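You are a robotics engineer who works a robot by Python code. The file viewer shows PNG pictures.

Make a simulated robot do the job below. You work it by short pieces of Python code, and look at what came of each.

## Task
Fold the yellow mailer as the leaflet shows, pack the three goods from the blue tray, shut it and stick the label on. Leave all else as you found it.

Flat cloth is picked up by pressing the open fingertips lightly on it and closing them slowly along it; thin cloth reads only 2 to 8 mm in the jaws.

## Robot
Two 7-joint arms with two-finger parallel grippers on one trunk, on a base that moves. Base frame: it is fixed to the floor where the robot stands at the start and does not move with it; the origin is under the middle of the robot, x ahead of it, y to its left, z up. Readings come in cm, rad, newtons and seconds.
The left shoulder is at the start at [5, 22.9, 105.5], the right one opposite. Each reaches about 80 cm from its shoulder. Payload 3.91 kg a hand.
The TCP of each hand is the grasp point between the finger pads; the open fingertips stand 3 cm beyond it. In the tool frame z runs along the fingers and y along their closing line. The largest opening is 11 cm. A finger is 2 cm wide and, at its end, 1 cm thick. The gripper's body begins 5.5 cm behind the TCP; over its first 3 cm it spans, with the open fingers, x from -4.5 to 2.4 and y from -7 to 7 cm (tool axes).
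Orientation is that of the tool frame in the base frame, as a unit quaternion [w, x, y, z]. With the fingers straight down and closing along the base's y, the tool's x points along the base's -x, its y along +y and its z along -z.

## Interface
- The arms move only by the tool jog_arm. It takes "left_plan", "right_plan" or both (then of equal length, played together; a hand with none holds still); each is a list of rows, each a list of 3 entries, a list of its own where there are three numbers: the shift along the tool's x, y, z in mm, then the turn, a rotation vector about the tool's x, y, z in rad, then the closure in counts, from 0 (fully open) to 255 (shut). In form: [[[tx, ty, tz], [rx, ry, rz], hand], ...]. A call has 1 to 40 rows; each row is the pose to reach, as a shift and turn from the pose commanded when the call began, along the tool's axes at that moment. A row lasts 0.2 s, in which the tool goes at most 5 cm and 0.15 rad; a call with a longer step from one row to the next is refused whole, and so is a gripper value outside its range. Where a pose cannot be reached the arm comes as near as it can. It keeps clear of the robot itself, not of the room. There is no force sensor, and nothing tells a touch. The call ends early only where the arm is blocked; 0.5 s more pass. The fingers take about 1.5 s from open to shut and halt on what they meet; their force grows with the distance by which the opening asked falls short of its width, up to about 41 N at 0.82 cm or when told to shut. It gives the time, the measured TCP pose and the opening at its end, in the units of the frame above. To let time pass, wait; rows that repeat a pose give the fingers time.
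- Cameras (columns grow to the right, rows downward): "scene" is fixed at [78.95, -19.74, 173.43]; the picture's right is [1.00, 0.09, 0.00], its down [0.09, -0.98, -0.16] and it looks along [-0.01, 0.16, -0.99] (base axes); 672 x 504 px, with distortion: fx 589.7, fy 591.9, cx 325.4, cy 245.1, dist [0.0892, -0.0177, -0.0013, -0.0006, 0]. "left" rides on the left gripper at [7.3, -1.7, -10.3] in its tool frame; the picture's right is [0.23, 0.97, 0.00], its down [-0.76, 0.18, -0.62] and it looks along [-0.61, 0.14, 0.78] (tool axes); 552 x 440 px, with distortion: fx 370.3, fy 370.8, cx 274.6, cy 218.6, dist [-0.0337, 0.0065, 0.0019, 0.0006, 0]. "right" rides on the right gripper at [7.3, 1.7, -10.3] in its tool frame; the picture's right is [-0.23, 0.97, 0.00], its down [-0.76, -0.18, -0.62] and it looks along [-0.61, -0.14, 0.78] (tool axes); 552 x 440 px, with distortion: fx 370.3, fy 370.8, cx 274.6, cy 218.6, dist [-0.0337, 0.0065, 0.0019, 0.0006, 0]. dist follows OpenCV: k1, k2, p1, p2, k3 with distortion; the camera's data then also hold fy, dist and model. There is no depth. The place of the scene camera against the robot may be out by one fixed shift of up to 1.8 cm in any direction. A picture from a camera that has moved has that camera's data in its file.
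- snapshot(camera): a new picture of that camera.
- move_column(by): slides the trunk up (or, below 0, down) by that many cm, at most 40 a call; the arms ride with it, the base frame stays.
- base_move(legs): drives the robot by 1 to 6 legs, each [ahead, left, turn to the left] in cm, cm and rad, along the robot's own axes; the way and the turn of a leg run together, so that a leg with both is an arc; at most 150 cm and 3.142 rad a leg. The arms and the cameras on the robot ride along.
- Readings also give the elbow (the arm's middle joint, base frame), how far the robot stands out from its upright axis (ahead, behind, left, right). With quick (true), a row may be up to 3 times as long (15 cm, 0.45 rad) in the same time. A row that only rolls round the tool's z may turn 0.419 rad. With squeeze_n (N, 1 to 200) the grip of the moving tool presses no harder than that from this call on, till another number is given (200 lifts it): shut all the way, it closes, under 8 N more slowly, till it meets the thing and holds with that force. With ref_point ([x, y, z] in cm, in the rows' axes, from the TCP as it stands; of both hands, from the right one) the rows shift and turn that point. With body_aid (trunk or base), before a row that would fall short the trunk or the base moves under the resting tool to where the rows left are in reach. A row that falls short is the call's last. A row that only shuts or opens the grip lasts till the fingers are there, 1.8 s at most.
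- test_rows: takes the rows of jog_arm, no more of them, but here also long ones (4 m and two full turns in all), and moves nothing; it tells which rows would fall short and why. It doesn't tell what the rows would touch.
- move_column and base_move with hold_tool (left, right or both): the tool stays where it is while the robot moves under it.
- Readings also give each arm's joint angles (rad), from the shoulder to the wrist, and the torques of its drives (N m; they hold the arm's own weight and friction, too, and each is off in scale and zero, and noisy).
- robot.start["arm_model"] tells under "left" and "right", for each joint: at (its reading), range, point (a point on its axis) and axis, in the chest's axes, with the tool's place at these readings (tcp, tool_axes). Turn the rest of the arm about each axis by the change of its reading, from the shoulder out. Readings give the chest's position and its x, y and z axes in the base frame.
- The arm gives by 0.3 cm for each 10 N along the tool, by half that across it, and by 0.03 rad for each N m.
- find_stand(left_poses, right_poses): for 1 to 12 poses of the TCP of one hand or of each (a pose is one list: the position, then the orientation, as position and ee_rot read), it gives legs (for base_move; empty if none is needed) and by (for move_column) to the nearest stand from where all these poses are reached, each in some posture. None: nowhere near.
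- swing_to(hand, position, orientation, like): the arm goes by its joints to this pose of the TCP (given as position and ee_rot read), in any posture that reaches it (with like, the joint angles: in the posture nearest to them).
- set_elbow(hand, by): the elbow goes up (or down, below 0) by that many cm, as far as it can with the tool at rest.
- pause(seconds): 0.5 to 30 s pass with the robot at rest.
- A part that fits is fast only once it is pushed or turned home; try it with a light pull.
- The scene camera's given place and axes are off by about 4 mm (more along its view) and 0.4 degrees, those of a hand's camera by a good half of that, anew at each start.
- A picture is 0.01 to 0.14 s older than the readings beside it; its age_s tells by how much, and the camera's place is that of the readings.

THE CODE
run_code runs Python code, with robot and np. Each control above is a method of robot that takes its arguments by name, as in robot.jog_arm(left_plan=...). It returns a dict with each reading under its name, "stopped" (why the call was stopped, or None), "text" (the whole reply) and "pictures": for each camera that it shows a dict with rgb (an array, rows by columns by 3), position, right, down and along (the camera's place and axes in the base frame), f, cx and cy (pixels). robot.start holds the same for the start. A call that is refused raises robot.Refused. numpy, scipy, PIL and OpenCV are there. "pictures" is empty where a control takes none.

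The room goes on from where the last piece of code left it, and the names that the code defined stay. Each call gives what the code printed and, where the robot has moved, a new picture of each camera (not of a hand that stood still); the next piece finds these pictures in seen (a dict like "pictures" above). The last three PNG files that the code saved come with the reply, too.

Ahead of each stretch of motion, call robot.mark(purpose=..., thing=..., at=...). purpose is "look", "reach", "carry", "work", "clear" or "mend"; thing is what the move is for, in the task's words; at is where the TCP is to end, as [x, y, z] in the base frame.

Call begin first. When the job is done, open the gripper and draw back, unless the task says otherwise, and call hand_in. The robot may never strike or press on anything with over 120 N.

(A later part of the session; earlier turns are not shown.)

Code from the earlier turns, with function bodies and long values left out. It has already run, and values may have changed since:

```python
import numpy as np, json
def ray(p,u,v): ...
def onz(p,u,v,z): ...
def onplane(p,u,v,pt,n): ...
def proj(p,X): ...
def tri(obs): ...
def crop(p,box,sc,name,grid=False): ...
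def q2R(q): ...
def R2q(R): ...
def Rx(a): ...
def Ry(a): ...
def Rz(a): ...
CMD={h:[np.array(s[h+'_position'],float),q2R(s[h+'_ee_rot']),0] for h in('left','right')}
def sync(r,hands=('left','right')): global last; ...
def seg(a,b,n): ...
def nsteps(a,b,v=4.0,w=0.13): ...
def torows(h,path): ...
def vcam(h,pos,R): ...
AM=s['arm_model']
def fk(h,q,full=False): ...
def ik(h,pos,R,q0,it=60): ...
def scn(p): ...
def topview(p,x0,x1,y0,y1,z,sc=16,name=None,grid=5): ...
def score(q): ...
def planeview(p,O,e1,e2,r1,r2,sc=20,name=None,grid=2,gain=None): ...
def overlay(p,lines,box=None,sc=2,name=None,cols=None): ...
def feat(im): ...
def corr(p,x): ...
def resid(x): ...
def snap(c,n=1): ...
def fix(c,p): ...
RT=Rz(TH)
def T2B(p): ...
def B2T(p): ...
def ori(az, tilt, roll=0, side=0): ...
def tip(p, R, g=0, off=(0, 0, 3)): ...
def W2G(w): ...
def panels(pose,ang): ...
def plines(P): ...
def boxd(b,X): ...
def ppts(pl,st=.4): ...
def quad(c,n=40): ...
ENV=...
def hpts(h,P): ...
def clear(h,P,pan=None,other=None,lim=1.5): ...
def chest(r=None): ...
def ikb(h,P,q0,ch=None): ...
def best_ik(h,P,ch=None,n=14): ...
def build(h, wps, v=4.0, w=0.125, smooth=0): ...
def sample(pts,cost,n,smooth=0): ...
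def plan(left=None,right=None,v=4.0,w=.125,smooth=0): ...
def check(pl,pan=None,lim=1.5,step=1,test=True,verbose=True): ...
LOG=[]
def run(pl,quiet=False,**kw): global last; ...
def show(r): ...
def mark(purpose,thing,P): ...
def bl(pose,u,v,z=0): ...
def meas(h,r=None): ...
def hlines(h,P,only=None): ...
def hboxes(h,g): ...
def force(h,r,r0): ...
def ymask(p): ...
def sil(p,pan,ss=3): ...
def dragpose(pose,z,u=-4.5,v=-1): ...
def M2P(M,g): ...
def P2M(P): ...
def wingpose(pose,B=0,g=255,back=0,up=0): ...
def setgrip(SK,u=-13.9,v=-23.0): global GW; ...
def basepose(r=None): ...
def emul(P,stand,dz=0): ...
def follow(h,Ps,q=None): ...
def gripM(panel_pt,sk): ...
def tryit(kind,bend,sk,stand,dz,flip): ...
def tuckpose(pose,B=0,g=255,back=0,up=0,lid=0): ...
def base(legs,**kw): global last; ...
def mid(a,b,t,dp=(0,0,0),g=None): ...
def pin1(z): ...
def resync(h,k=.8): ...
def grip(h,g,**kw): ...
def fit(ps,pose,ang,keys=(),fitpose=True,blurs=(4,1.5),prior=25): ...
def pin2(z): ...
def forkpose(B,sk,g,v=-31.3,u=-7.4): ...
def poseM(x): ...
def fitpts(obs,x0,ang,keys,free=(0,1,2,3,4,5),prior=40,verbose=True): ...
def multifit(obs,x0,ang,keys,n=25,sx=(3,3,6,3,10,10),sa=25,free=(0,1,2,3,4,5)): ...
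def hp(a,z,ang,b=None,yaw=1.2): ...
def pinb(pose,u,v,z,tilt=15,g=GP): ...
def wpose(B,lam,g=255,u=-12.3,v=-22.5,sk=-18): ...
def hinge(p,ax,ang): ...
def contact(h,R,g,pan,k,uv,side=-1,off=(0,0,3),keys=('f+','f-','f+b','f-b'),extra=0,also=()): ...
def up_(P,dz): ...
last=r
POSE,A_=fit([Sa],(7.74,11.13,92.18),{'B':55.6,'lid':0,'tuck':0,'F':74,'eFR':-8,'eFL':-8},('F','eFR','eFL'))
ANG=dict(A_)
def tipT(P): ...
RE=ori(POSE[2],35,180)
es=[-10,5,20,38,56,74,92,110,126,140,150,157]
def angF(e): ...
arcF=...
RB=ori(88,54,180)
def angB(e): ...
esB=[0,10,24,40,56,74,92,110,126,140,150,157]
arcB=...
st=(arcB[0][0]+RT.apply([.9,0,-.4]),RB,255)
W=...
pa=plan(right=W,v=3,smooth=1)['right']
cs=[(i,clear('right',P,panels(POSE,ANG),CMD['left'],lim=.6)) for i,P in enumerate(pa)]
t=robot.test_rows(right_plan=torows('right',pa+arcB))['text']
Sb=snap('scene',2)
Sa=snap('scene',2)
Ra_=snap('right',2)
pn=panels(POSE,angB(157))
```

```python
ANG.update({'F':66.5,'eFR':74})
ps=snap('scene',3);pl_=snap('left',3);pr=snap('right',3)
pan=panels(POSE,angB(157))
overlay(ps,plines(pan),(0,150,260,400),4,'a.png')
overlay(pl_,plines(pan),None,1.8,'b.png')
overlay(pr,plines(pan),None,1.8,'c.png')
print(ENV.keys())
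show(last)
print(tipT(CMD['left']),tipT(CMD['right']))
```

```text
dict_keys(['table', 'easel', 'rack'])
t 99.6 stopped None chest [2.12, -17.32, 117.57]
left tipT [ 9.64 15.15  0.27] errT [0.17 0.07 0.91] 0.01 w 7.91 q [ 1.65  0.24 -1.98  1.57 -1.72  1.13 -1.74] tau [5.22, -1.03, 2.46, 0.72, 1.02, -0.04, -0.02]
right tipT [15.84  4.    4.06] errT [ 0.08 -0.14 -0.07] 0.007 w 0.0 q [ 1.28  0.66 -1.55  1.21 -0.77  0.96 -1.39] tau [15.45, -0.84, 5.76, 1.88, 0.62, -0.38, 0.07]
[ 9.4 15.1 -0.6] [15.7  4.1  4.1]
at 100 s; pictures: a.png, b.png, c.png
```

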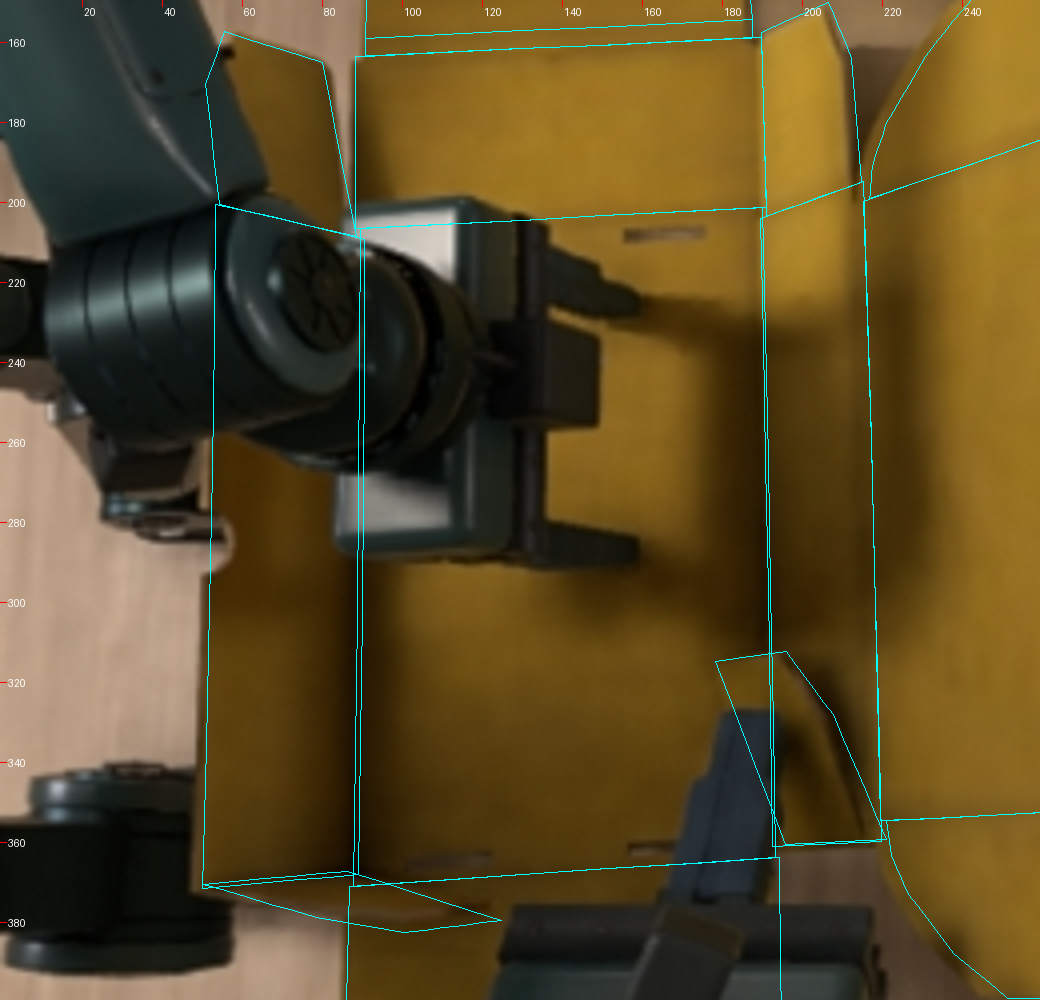

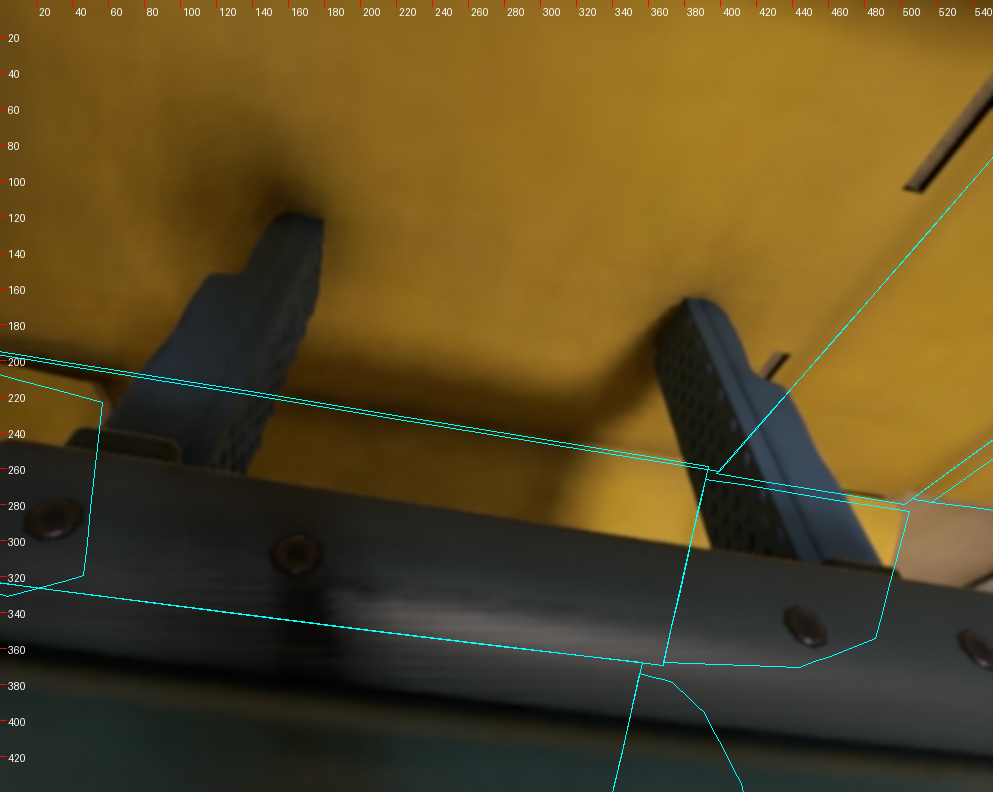

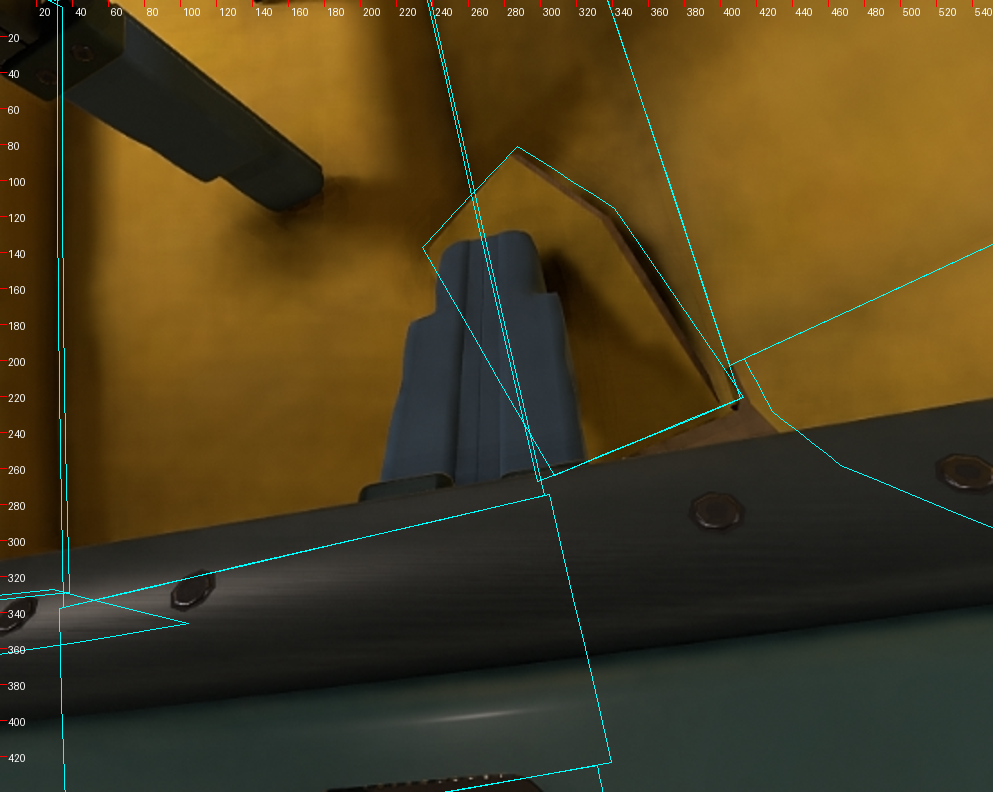

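```python
print(np.round(AM['right']['range'],2).tolist());print(np.round(AM['left']['range'],2).tolist())
def arcR(phi,r,v=-1.5,back=0):
    c,s=np.cos(np.radians(phi)),np.sin(np.radians(phi))
    return bl(POSE,-11.95-r*c-back*s,v,r*s-back*c)
for az in(88,70,55):
  for tl in(45,54):
    R=ori(az,tl,180)
    Ps=[tip((10.5,-1,10),ori(88,54,180),255),tip((10,-17,0),R,255),tip((10,-12,-4),R,255),tip(arcR(45,10.5),R,255),tip(arcR(100,10.5),R,255)]
    print(az,tl);[print('  ',x) for x in follow('right',Ps)]
POSE0=POSE
for B,l in((56,0),(70,0),(90,-15),(90,-25)):
    P=wpose(B,l,u=-9.4);print(B,l,tipT(P),best_ik('right',P))
```

```text
[[-1.15, 2.97], [-0.4, 2.57], [-2.57, 2.57], [0.03, 2.51], [-2.86, 2.86], [-2.01, 2.01], [-3.0, 3.0]]
[[-1.15, 2.97], [-0.4, 2.57], [-2.57, 2.57], [0.03, 2.51], [-2.86, 2.86], [-2.01, 2.01], [-3.0, 3.0]]
88 45
   (array([ 1.37,  0.94, -1.55,  1.54, -0.78,  0.97, -1.28]), np.float64(0.1), np.float64(0.0))
   (array([ 1.24,  1.04, -1.58,  1.22, -0.79,  1.18, -1.66]), np.float64(0.07), np.float64(0.0))
   (array([ 1.17,  0.96, -1.6 ,  1.25, -0.8 ,  1.04, -1.63]), np.float64(0.05), np.float64(0.002))
   (array([ 1.41,  1.03, -1.6 ,  1.5 , -0.88,  1.08, -1.32]), np.float64(0.07), np.float64(0.0))
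   (array([ 1.49,  0.89, -1.63,  1.63, -0.97,  0.96, -1.05]), np.float64(0.07), np.float64(0.0))
88 54
   (array([ 1.37,  0.94, -1.55,  1.54, -0.78,  0.97, -1.28]), np.float64(0.1), np.float64(0.0))
   (array([ 1.15,  1.01, -1.51,  1.1 , -0.63,  1.26, -1.81]), np.float64(0.1), np.float64(0.0))
   (array([ 1.08,  0.93, -1.53,  1.14, -0.64,  1.12, -1.8 ]), np.float64(0.05), np.float64(0.002))
   (array([ 1.3 ,  1.04, -1.53,  1.44, -0.72,  1.09, -1.48]), np.float64(0.08), np.float64(0.0))
   (array([ 1.39,  0.93, -1.57,  1.6 , -0.81,  0.92, -1.22]), np.float64(0.06), np.float64(0.0))
70 45
   (array([ 1.37,  0.94, -1.55,  1.54, -0.78,  0.97, -1.28]), np.float64(0.1), np.float64(0.0))
   (array([ 1.23,  1.19, -1.62,  1.47, -0.83,  0.85, -1.38]), np.float64(0.05), np.float64(0.0))
   (array([ 1.17,  1.09, -1.66,  1.5 , -0.87,  0.7 , -1.33]), np.float64(0.05), np.float64(0.0))
   (array([ 1.45,  1.15, -1.68,  1.73, -1.03,  0.78, -0.94]), np.float64(0.08), np.float64(0.0))
   (array([ 1.57,  0.98, -1.74,  1.84, -1.23,  0.69, -0.56]), np.float64(0.1), np.float64(0.0))
70 54
   (array([ 1.37,  0.94, -1.55,  1.54, -0.78,  0.97, -1.28]), np.float64(0.1), np.float64(0.0))
   (array([ 1.09,  1.19, -1.52,  1.4 , -0.6 ,  0.87, -1.61]), np.float64(0.06), np.float64(0.0))
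   (array([ 1.03,  1.09, -1.55,  1.43, -0.62,  0.72, -1.61]), np.float64(0.05), np.float64(0.002))
   (array([ 1.33,  1.18, -1.61,  1.71, -0.82,  0.72, -1.19]), np.float64(0.09), np.float64(0.0))
   (array([ 1.48,  1.04, -1.71,  1.85, -1.05,  0.56, -0.79]), np.float64(0.11), np.float64(0.0))
55 45
   (array([ 1.37,  0.94, -1.55,  1.54, -0.78,  0.97, -1.28]), np.float64(0.1), np.float64(0.0))
   (array([ 1.27,  1.27, -1.71,  1.66, -0.98,  0.57, -1.04]), np.float64(0.06), np.float64(0.0))
   (array([ 1.24,  1.15, -1.78,  1.68, -1.09,  0.41, -0.91]), np.float64(0.06), np.float64(0.0))
   (array([ 1.56,  1.2 , -1.83,  1.9 , -1.34,  0.57, -0.45]), np.float64(0.11), np.float64(0.0))
   (array([ 1.66,  1.  , -1.86,  2.  , -1.67,  0.57,  0.07]), np.float64(0.13), np.float64(0.0))
55 54
   (array([ 1.37,  0.94, -1.55,  1.54, -0.78,  0.97, -1.28]), np.float64(0.1), np.float64(0.0))
   (array([ 1.08,  1.29, -1.56,  1.62, -0.65,  0.53, -1.4 ]), np.float64(0.07), np.float64(0.0))
   (array([ 1.03,  1.18, -1.6 ,  1.64, -0.69,  0.37, -1.38]), np.float64(0.05), np.float64(0.002))
   (array([ 1.51,  1.25, -1.86,  1.9 , -1.09,  0.4 , -0.75]), np.float64(0.13), np.float64(0.0))
   (array([ 1.74,  1.03, -2.05,  2.02, -1.7 ,  0.29,  0.08]), np.float64(0.24), np.float64(0.001))
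56 0 [23.9  2.4 12.4] (None, array([0., 0., 0., 0., 0., 0., 0.]))
70 0 [20.7  2.2 14. ] (np.float64(0.3843137862318605), array([ 1.3751699 ,  0.34600452, -1.5091805 ,  0.41922379, -0.3728898 ,
        1.58905552, -1.38777939]))
90 -15 [17.7  2.1 14.7] (np.float64(0.6536615763046068), array([ 1.38415542,  0.5792813 , -1.55558786,  0.87116618, -0.34011465,
        1.35346842, -1.40469761]))
90 -25 [19.1  2.2 14.1] (np.float64(0.47710741974442206), array([ 1.38629338,  0.4319257 , -1.58261968,  0.58752368, -0.30021518,
        1.53002258, -1.29879176]))
at 100 s; pictures: none, as the robot has not moved
```

```python
R=ori(86,54,180)
wps=[tip((13.2,3.4,6.2),ori(88,54,180),255)+(2.5,),tip((10.8,1.0,9.6),R,255)+(3,),tip((10,-6,9.8),R,255),tip((9.8,-14,5.5),R,255),tip((9.8,-17.0,0.3),R,255)+(3,),tip((9.8,-15.8,-2.2),R,255)+(2.5,),tip((9.8,-12,-3.3),R,255)+(2.5,),tip((9.8,-10.8,-.5),R,255)+(2,)]
for ph in(20,35,50,65,80,92,102): wps.append(tip(arcR(ph,10.2,-1.7,.9),R,255)+(2.0,))
pl=plan(right=wps,smooth=1)
A0={**ANG,'eBR':74}
def flapang(P,A,key='oR',pk=('oR','sR','iR'),lo=0,hi=140,h='right'):
    # smallest flap angle from which the fingers are on its outer side
    for ph in np.arange(hi,lo-1,-2):
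        pan=panels(POSE,{**A,key:ph});Bx=hboxes(h,P[2]);X=np.vstack([((ppts(pan[j][1],.3)+[0,0,-.3,0])@pan[j][0].T)[:,:3] for j in pk]);Y=(X-P[0])@P[1].as_matrix()
        if min(boxd(b,Y).min() for b in Bx.values())<.1:return ph
    return lo
for i,P in enumerate(pl['right']):
    ph=flapang(P,A0) if i>=13 else 0
    print(i,tipT(P),ph,clear('right',P,panels(POSE,{**A0,'oR':ph}),CMD['left'],1.0))
check(pl,None,verbose=False)
```

```text
0 [14.   3.5  5.7] 0 ['f+b/eBR 0.3', 'f-b/eBR 0.5']
1 [12.4  2.5  7.5] 0 []
2 [11.2  0.6  9. ] 0 []
3 [10.4 -2.6  9.6] 0 []
4 [10.1 -6.2  9.2] 0 []
5 [ 9.9 -9.7  7.8] 0 []
6 [  9.8 -12.7   5.9] 0 []
7 [  9.8 -14.9   3.6] 0 []
8 [  9.8 -16.1   1.2] 0 []
9 [  9.8 -16.   -0.9] 0 ['f-/iR 0.9']
10 [  9.8 -14.5  -2.3] 0 ['f+/iR 1.0', 'f-/iR 0.9']
11 [  9.8 -12.7  -2.7] 0 ['f+/iR 0.2', 'f-/iR 0.1', 'f+b/iR 0.1', 'f-b/iR 0.0']
12 [  9.8 -11.5  -1.7] 0 ['f+/iR -0.4', 'f-/iR -0.4', 'f+b/iR -0.3', 'f-b/iR -0.5']
13 [  9.9 -10.9   0. ] 16 ['f+/iR 0.8', 'f-/iR 0.8', 'f+b/iR 0.3', 'f-b/iR 0.2']
14 [ 10.1 -10.5   1.9] 24 ['f+/iR 0.7', 'f-/iR 0.7', 'f+b/iR 0.4', 'f-b/iR 0.3']
15 [ 10.2 -10.1   3.7] 30 ['f+/iR 0.2', 'f-/iR 0.2', 'f+b/iR 0.1', 'f-b/iR -0.0']
16 [10.2 -9.2  5.4] 40 ['f+/iR 0.4', 'f-/iR 0.3', 'f+b/iR 0.6', 'f-b/iR 0.5']
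17 [10.2 -8.1  6.9] 50 ['f+/iR 0.3', 'f-/iR 0.3', 'f+b/iR 1.0', 'f-b/iR 0.9']
18 [10.1 -6.6  8.1] 60 ['f+/iR 0.3', 'f-/iR 0.2']
19 [10.1 -5.   9.1] 70 ['f+/iR 0.3', 'f-/iR 0.2']
20 [10.  -3.2  9.8] 80 ['f+/iR 0.3', 'f-/iR 0.1']
21 [ 9.9 -1.4 10.1] 90 ['f+/iR 0.3', 'f-/iR 0.2']
22 [ 9.9  0.5 10.2] 100 ['f+/iR 0.3', 'f-/iR 0.2']
right rows 23 min joint margin 0.82 end q [ 1.39  0.95 -1.58  1.61 -0.81  0.89 -1.21]
every row is in reach
at 100 s; pictures: scene
```

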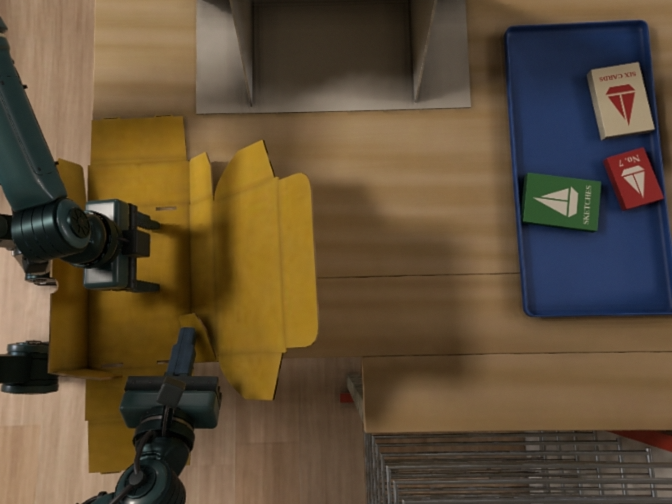

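```python
PL=pl
mark('reach','right side flap of the yellow mailer',PL['right'][10])
r=run({'right':PL['right'][:11]});r00=r
ps=snap('scene',3);pr=snap('right',3)
pan=panels(POSE,A0)
overlay(ps,plines(pan),(0,150,330,504),3,'a.png')
overlay(pr,plines(pan),None,1.8,'c.png')
```

```text
t 102.4 stopped None chest [2.13, -17.38, 117.32]
left tipT [ 9.64 15.15  0.27] errT [0.17 0.07 0.91] 0.01 w 7.91 q [ 1.66  0.24 -1.98  1.57 -1.71  1.13 -1.74] tau [5.03, -0.72, 1.86, 0.77, 0.98, -0.02, 0.0]
right tipT [ 10.11 -14.57  -2.39] errT [ 0.31 -0.06 -0.06] 0.002 w 0.0 q [ 1.12  1.   -1.55  1.16 -0.61  1.13 -1.79] tau [13.47, 2.93, 4.96, 1.62, 0.65, 0.07, 0.14]
at 102 s; pictures: scene, right, a.png, c.png
```

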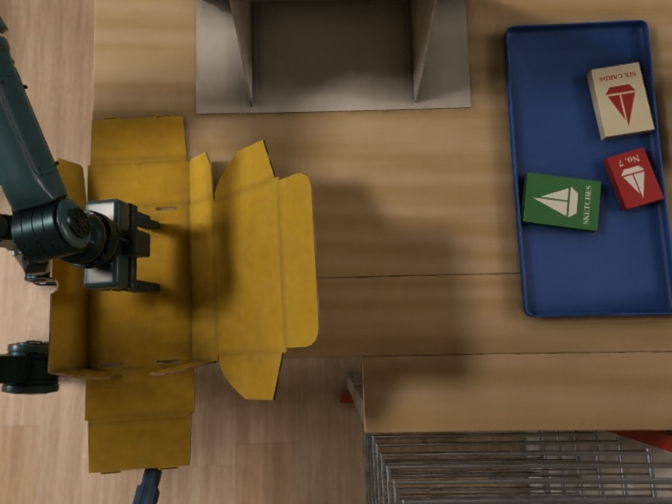

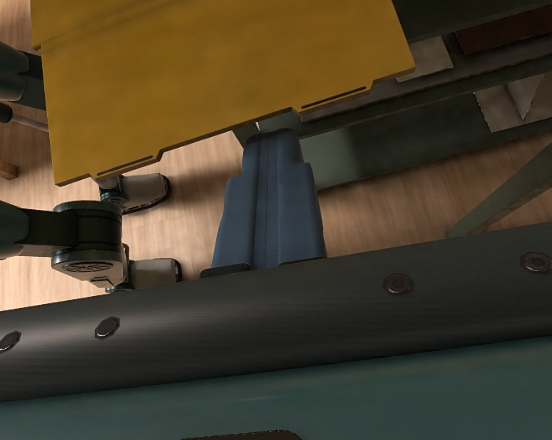

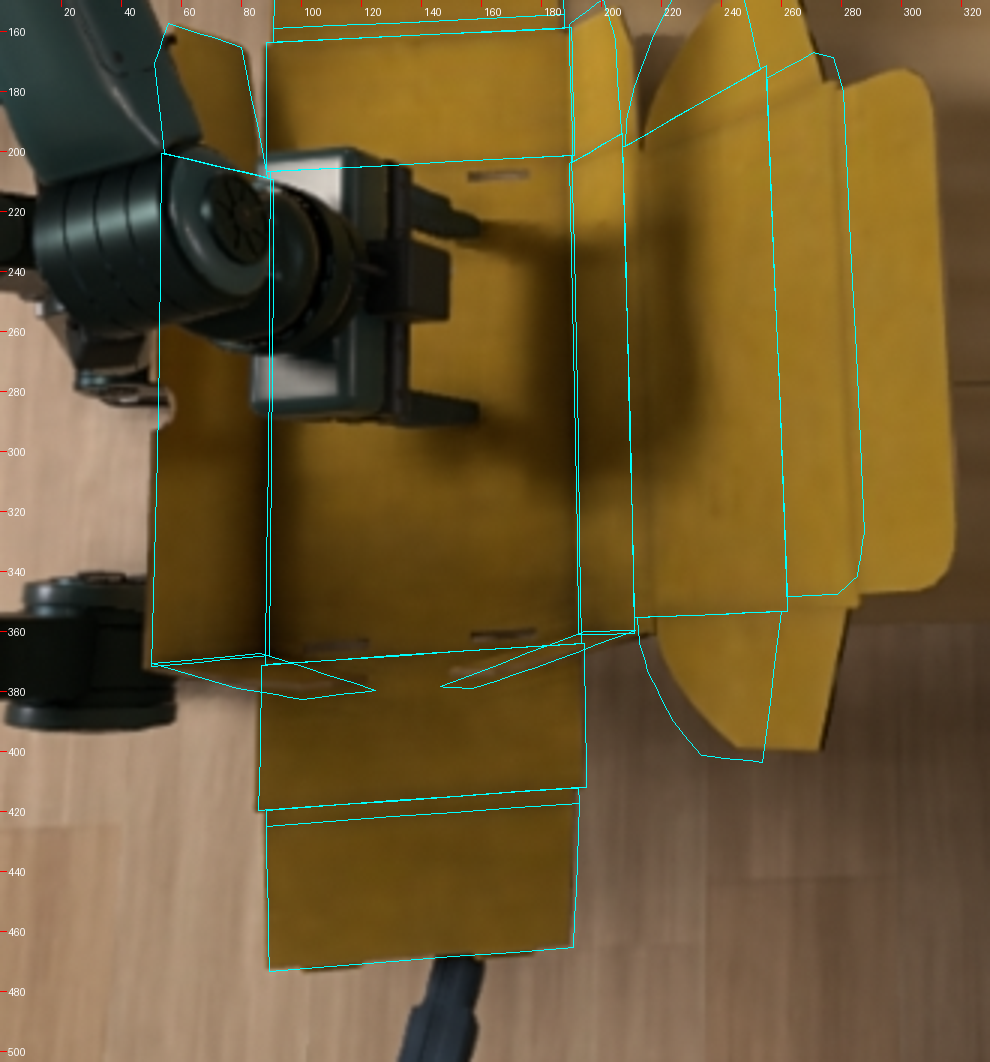

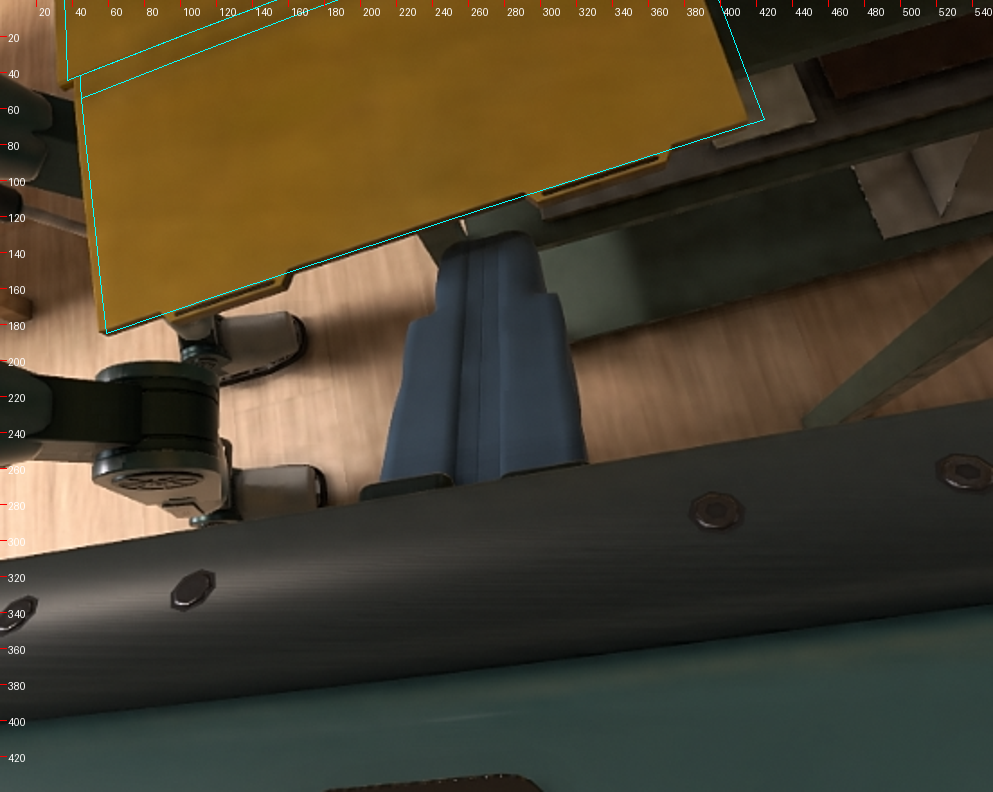

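```python
ANG.update({'B':46,'eBR':79,'F':65.5})
mark('work','right side wall of the yellow mailer',PL['right'][-1])
r=run({'right':PL['right'][11:]})
ps=snap('scene',3);pr=snap('right',3);pl_=snap('left',3)
A1={**ANG,'oR':98,'eBR':92,'eFR':92}
pan=panels(POSE,A1)
overlay(ps,plines(pan),(0,150,330,504),3,'a.png')
overlay(pr,plines(pan),None,1.8,'c.png')
print(force('right',r,r00))
```

```text
t 105.2 stopped None chest [2.12, -17.36, 117.34]
left tipT [ 9.73 15.23  0.09] errT [0.26 0.16 0.73] 0.016 w 7.91 q [ 1.66  0.24 -1.98  1.57 -1.71  1.14 -1.74] tau [5.18, -3.6, 3.51, 0.78, 0.73, -0.66, -0.22]
right tipT [ 9.91  0.59 10.16] errT [0.05 0.06 0.  ] 0.003 w 0.0 q [ 1.42  0.95 -1.61  1.62 -0.79  0.88 -1.21] tau [13.89, -1.69, 6.74, 1.55, 0.78, -0.21, 0.02]
[ 6.3 10.2 -1.7]
at 105 s; pictures: scene, right, a.png, c.png
```

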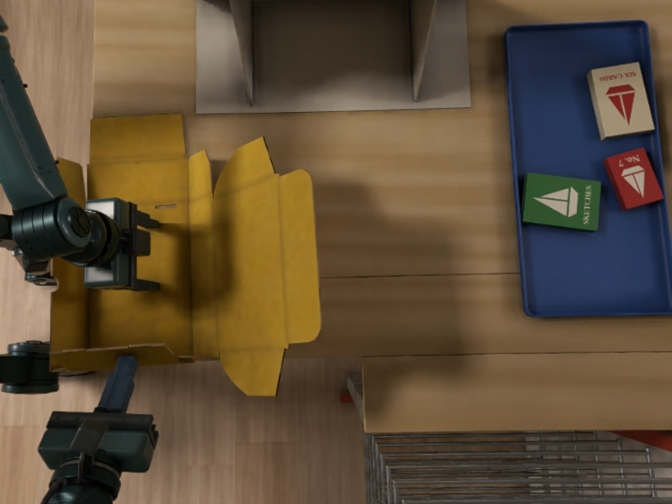

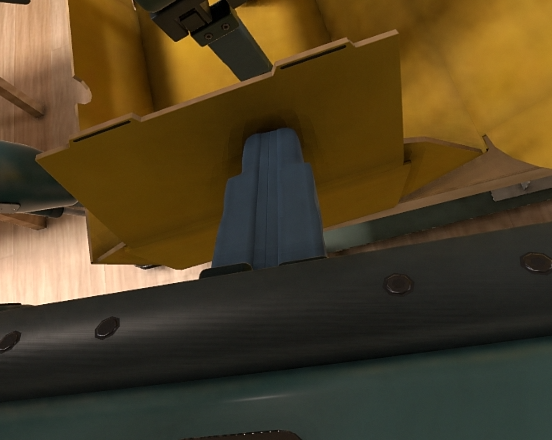

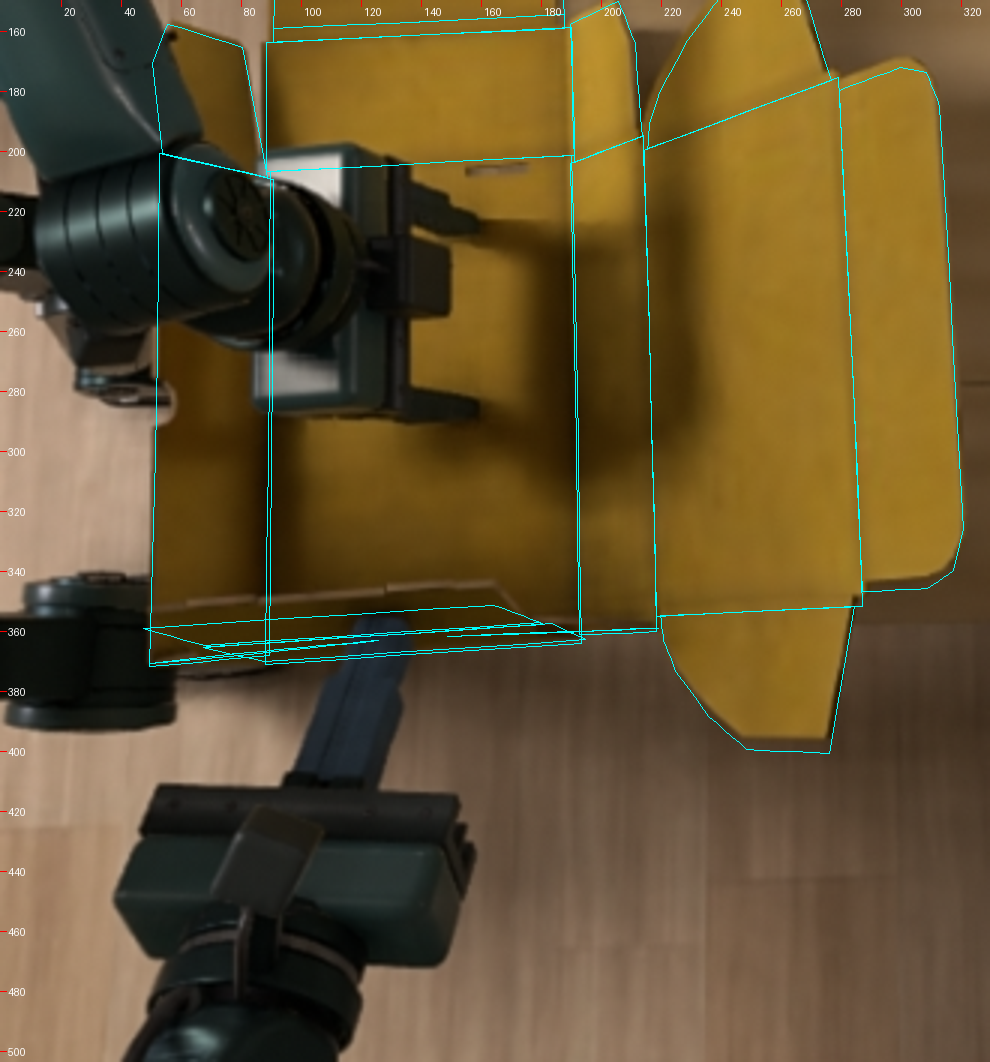

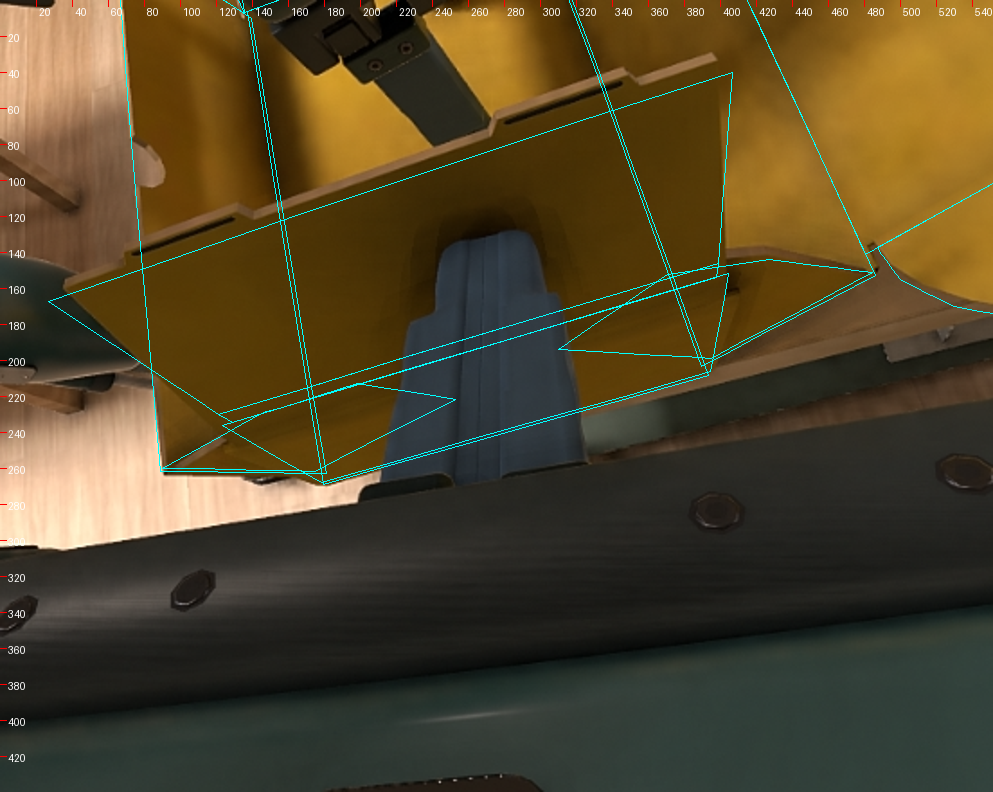

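```python
crop(pr,(20,10,300,280),4,'a.png',True)
crop(pr,(300,10,552,240),4,'b.png',True)
for L in LOG[-3:]:print(L['time_s'],L['left_joint torques'],L['right_joint torques'],L['left_position'])
print(force('left',r,r00))
P2,A2=fit([ps],POSE,A1,('B','F'))
print(P2,A2)
```

```text
99.6 [5.22, -1.03, 2.46, 0.72, 1.02, -0.04, -0.02] [15.45, -0.84, 5.76, 1.88, 0.62, -0.38, 0.07] [50.82, -9.59, 89.5]
102.4 [5.03, -0.72, 1.86, 0.77, 0.98, -0.02, 0.0] [13.47, 2.93, 4.96, 1.62, 0.65, 0.07, 0.14] [50.82, -9.59, 89.5]
105.2 [5.18, -3.6, 3.51, 0.78, 0.73, -0.66, -0.22] [13.89, -1.69, 6.74, 1.55, 0.78, -0.21, 0.02] [50.9, -9.49, 89.32]
[ 1.7 -6.1 -1.1]
(7.73, 11.31, 92.68) {'B': 46.4, 'lid': 0, 'tuck': 0, 'F': 66.7, 'eFR': 92, 'eFL': -13.3, 'eBR': 92, 'oR': 98}
at 105 s; pictures: a.png, b.png
```

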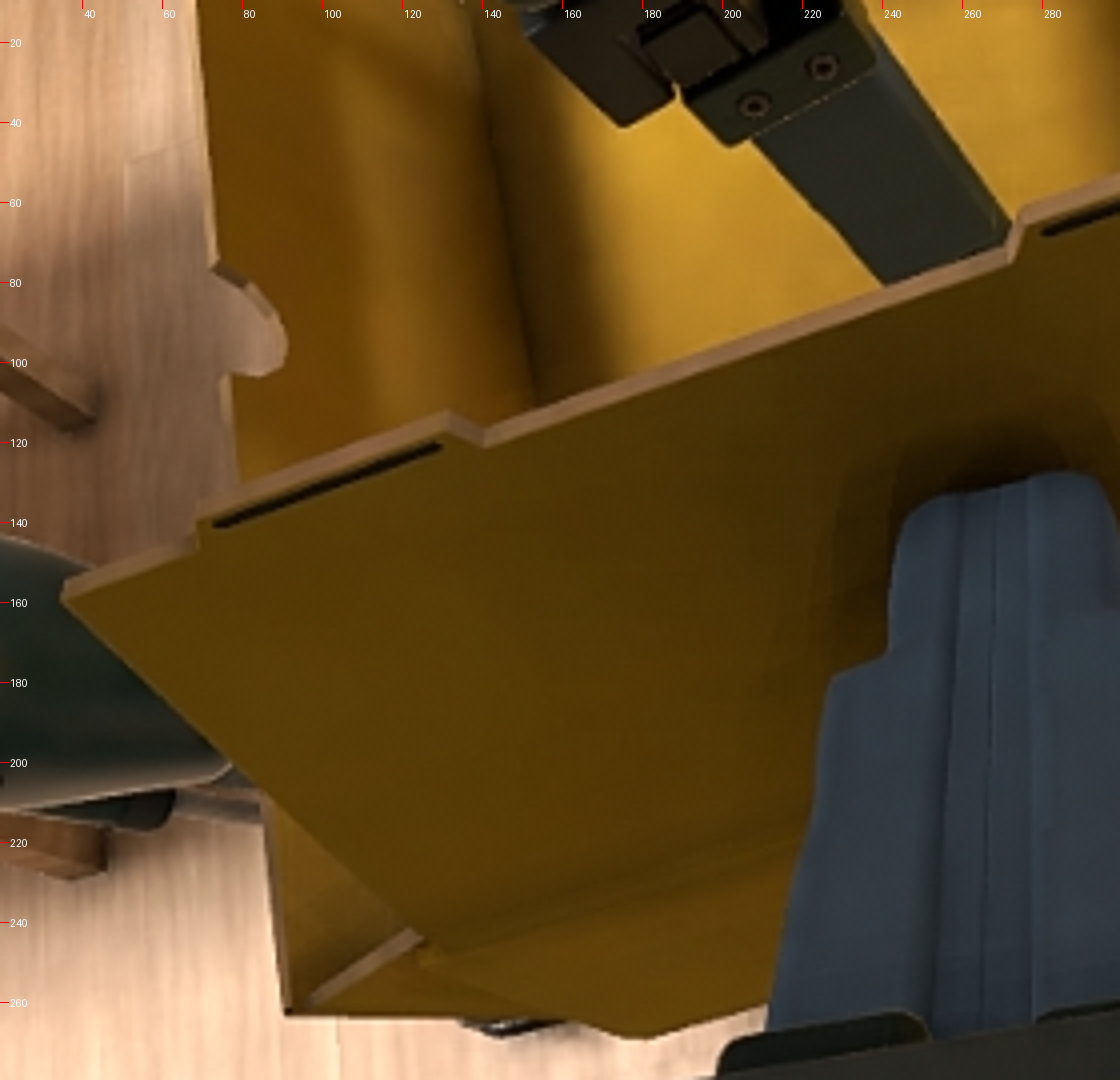

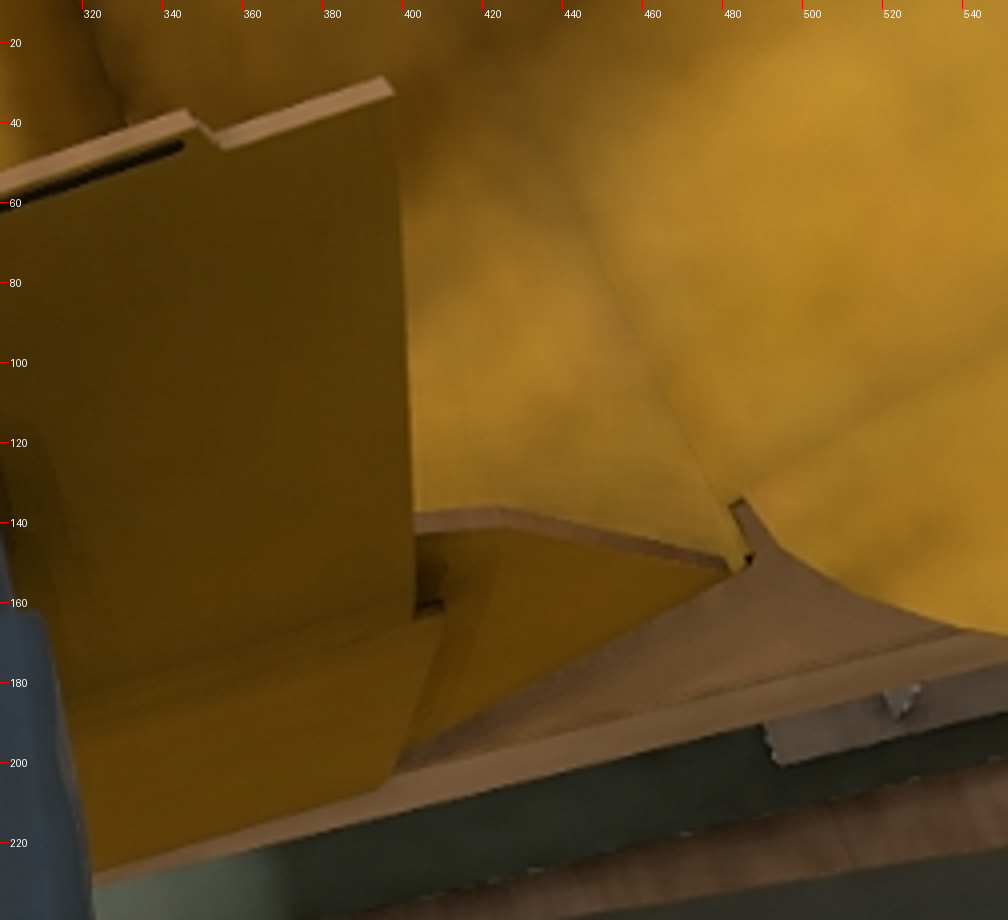

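```python
obs=[(pr,'iR',(-25.6,6.9,-.3),(35,159)),(pr,'iR',(-25.6,-6.9,-.3),(398.5,33)),(pr,'oR',(-18.55,-7.55,-.3),(410.5,162)),(pr,'oR',(-18.55,7.55,-.3),(122.5,248.3)),
(pr,'oR',(-11.95,-7.55,-.3),(395.2,206.3)),(pr,'oR',(-11.95,7.55,-.3),(177.5,268.8)),(pr,'eBR',(-16.2,-13.5,-.3),(425.7,141.3)),(pr,'F',(-11.55,14,-.3),(92,263.2)),(pr,'B',(-11.55,-13.95,-.3),(487,151.5))]
x,a=fitpts(obs,P2,{**A2,'oR':88,'sR':10,'iR':10},['oR','sR','iR','eBR','F','B'],free=(0,1,2))
x,a=fitpts(obs,P2,{**A2,'oR':88,'sR':10,'iR':10},['oR','sR','iR','eBR','F','B'],free=(0,1,2,3,4,5))
pan=panels(poseM(x),a)
overlay(pr,plines(pan),None,1.8,'c.png')
overlay(ps,plines(pan),(0,100,330,420),3,'a.png')
overlay(pl_,plines(pan),None,1.8,'b.png')
```

```text
[ 7.7  11.25 92.51  0.    0.    0.  ] {'B': 46.3, 'lid': 0.0, 'tuck': 0.0, 'F': 69.8, 'eFR': 92.0, 'eFL': -13.3, 'eBR': 95.6, 'oR': 94.2, 'sR': -30.4, 'iR': 49.6} 
res [0.5 0.3 1.  1.5 2.  2.9 0.1 3.1 1.4]
[ 7.67 11.37 92.57  0.75  0.16 -3.28] {'B': 46.7, 'lid': 0.0, 'tuck': 0.0, 'F': 71.0, 'eFR': 92.0, 'eFL': -13.3, 'eBR': 98.7, 'oR': 96.0, 'sR': -36.1, 'iR': 57.7} 
res [0.6 0.4 0.7 0.8 0.8 0.6 0.3 0.2 1.1]
at 105 s; pictures: c.png, a.png, b.png
```

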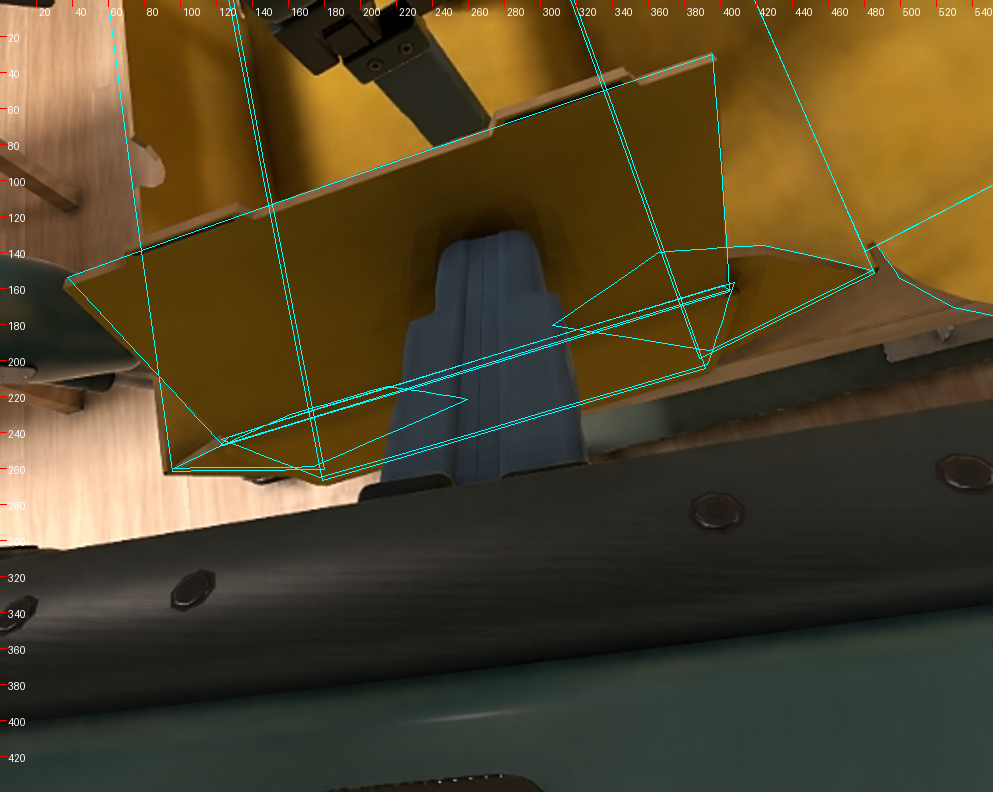

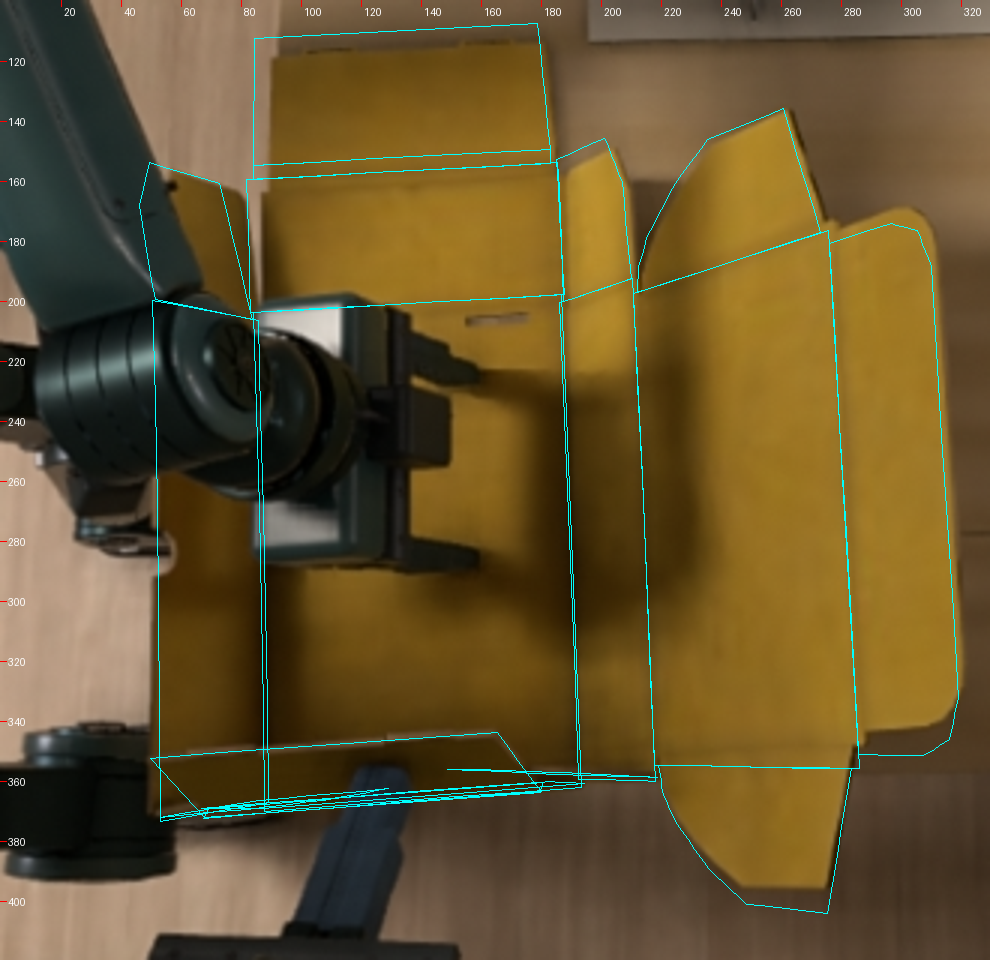

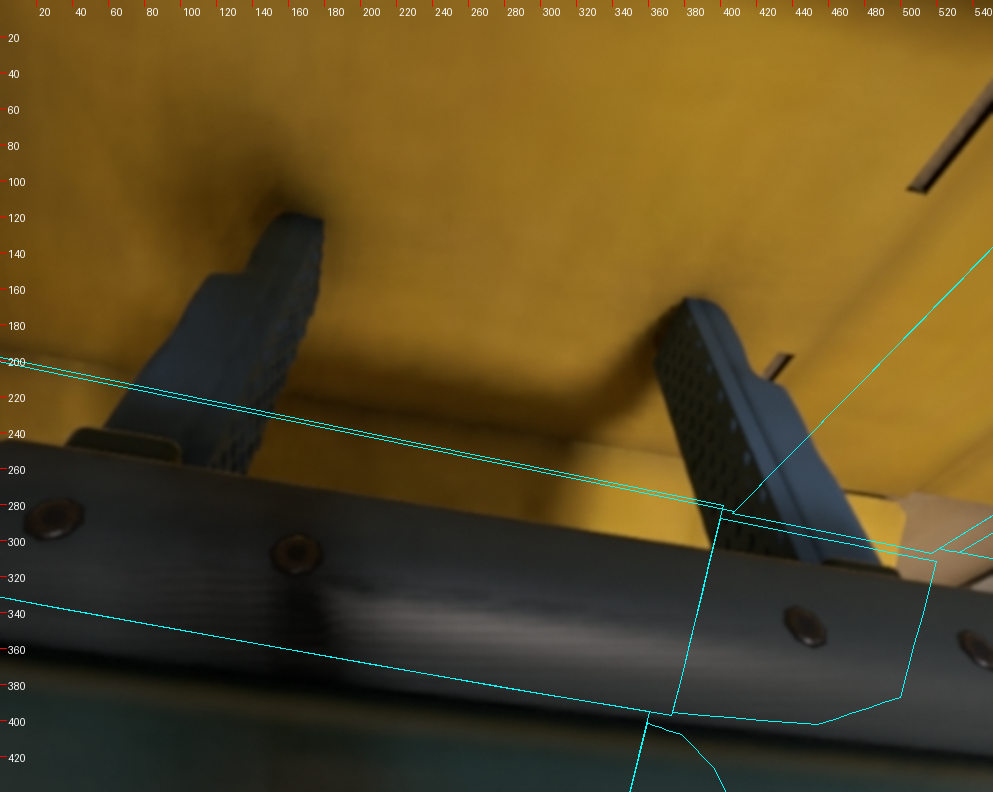

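```python
POSE=(7.72,11.28,92.6)
ANG.update({'B':46.3,'F':67,'eFR':80,'eBR':80,'oR':52,'sR':4,'iR':4})
def wp2(B,lam,u,v,sk,yaw,noff,w,h='right'):
    # far fingertip's pad at (u,v), noff under the wing's underside; hand yawed so that the wrist comes to the inner side
    M=panels(POSE,{'B':B,'lid':lam})['wR'][0]
    G=gripM([u,v,-.3-noff+w/2],sk)
    Y=np.eye(4);Rr=Ry(yaw).as_matrix();p=np.array([u,v,-.3-noff]);Y[:3,:3]=Rr;Y[:3,3]=p-Rr@p
    return M2P(M@Y@G,W2G(w))
R=ori(86,54,180)
for yaw in(20,28,35):
  for sk in(-10,-20):
    W=[tip((10.5,-10.5,11.5),R,230),wp2(46.3,0,-18.5,-22,sk,yaw,1.2,7),wp2(46.3,0,-13.8,-22,sk,yaw,1.6,7),wp2(60,4,-11.8,-22.5,-18,yaw/2,.5,6.5),wpose(82,0,W2G(5),-9,-23,-22)]
    print(yaw,sk,[tipT(x).tolist() for x in W]);[print('  ',x) for x in follow('right',W)]
```

```text
20 -10 [[10.5, -10.5, 11.5], [24.6, -5.3, 11.7], [24.6, -0.6, 11.5], [20.3, 0.6, 14.3], [17.7, 2.7, 15.3]]
   (array([ 1.41,  1.09, -1.56,  1.44, -0.69,  1.15, -1.42]), np.float64(0.07), np.float64(0.0))
   (array([ 1.37,  0.38, -1.55,  0.24, -0.37,  1.55, -1.  ]), np.float64(0.3), np.float64(0.002))
   (array([ 1.37,  0.42, -1.55,  0.48, -0.37,  1.36, -0.93]), np.float64(0.14), np.float64(0.001))
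   (array([ 1.39,  0.56, -1.52,  0.8 , -0.41,  1.33, -1.15]), np.float64(0.1), np.float64(0.002))
   (array([ 1.39,  0.6 , -1.48,  0.96, -0.48,  1.3 , -1.42]), np.float64(0.07), np.float64(0.001))
20 -20 [[10.5, -10.5, 11.5], [24.6, -5.3, 11.7], [24.6, -0.6, 11.5], [20.3, 0.6, 14.3], [17.7, 2.7, 15.3]]
   (array([ 1.41,  1.09, -1.56,  1.44, -0.69,  1.15, -1.42]), np.float64(0.07), np.float64(0.0))
   (array([ 1.43,  0.41, -1.59,  0.36, -0.47,  1.56, -0.92]), np.float64(0.47), np.float64(0.06))
   (array([ 1.42,  0.3 , -1.6 ,  0.29, -0.46,  1.54, -0.91]), np.float64(0.08), np.float64(0.126))
   (array([ 1.39,  0.56, -1.51,  0.8 , -0.42,  1.33, -1.15]), np.float64(0.29), np.float64(0.001))
   (array([ 1.39,  0.6 , -1.47,  0.96, -0.49,  1.3 , -1.41]), np.float64(0.07), np.float64(0.001))
28 -10 [[10.5, -10.5, 11.5], [24.7, -4.8, 11.6], [24.8, -0.1, 11.3], [20.4, 0.8, 14.3], [17.7, 2.7, 15.3]]
   (array([ 1.41,  1.09, -1.56,  1.44, -0.69,  1.15, -1.42]), np.float64(0.07), np.float64(0.0))
   (array([ 1.4 ,  0.59, -1.59,  0.71, -0.44,  1.21, -0.84]), np.float64(0.11), np.float64(0.002))
   (array([ 1.41,  0.56, -1.6 ,  0.8 , -0.45,  1.09, -0.79]), np.float64(0.06), np.float64(0.002))
   (array([ 1.39,  0.62, -1.52,  0.93, -0.45,  1.21, -1.08]), np.float64(0.08), np.float64(0.002))
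   (array([ 1.38,  0.6 , -1.46,  0.96, -0.5 ,  1.3 , -1.41]), np.float64(0.08), np.float64(0.001))
28 -20 [[10.5, -10.5, 11.5], [24.7, -4.8, 11.6], [24.8, -0.1, 11.3], [20.4, 0.8, 14.3], [17.7, 2.7, 15.3]]
   (array([ 1.41,  1.09, -1.56,  1.44, -0.69,  1.15, -1.42]), np.float64(0.07), np.float64(0.0))
   (array([ 1.46,  0.39, -1.63,  0.36, -0.52,  1.48, -0.85]), np.float64(0.26), np.float64(0.002))
   (array([ 1.46,  0.39, -1.64,  0.51, -0.52,  1.35, -0.77]), np.float64(0.09), np.float64(0.0))
   (array([ 1.39,  0.62, -1.5 ,  0.93, -0.47,  1.21, -1.08]), np.float64(0.13), np.float64(0.0))
   (array([ 1.38,  0.6 , -1.45,  0.96, -0.51,  1.31, -1.4 ]), np.float64(0.08), np.float64(0.001))
35 -10 [[10.5, -10.5, 11.5], [24.8, -4.5, 11.5], [24.9, 0.3, 11.2], [20.4, 1.0, 14.3], [17.7, 2.7, 15.3]]
   (array([ 1.41,  1.09, -1.56,  1.44, -0.69,  1.15, -1.42]), np.float64(0.07), np.float64(0.0))
   (array([ 1.45,  0.67, -1.64,  0.92, -0.52,  1.01, -0.71]), np.float64(0.08), np.float64(0.002))
   (array([ 1.45,  0.62, -1.66,  0.98, -0.54,  0.91, -0.64]), np.float64(0.05), np.float64(0.002))
   (array([ 1.4 ,  0.66, -1.52,  1.02, -0.49,  1.11, -1.02]), np.float64(0.08), np.float64(0.002))
   (array([ 1.37,  0.6 , -1.44,  0.96, -0.51,  1.31, -1.4 ]), np.float64(0.08), np.float64(0.002))
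35 -20 [[10.5, -10.5, 11.5], [24.8, -4.5, 11.5], [24.9, 0.3, 11.2], [20.4, 1.0, 14.3], [17.7, 2.7, 15.3]]
   (array([ 1.41,  1.09, -1.56,  1.44, -0.69,  1.15, -1.42]), np.float64(0.07), np.float64(0.0))
   (array([ 1.5 ,  0.53, -1.67,  0.68, -0.59,  1.25, -0.68]), np.float64(0.14), np.float64(0.002))
   (array([ 1.5 ,  0.48, -1.69,  0.75, -0.6 ,  1.15, -0.61]), np.float64(0.05), np.float64(0.002))
   (array([ 1.39,  0.66, -1.5 ,  1.02, -0.51,  1.12, -1.01]), np.float64(0.08), np.float64(0.0))
   (array([ 1.37,  0.6 , -1.43,  0.96, -0.52,  1.31, -1.4 ]), np.float64(0.08), np.float64(0.002))
at 105 s; pictures: none, as the robot has not moved
```

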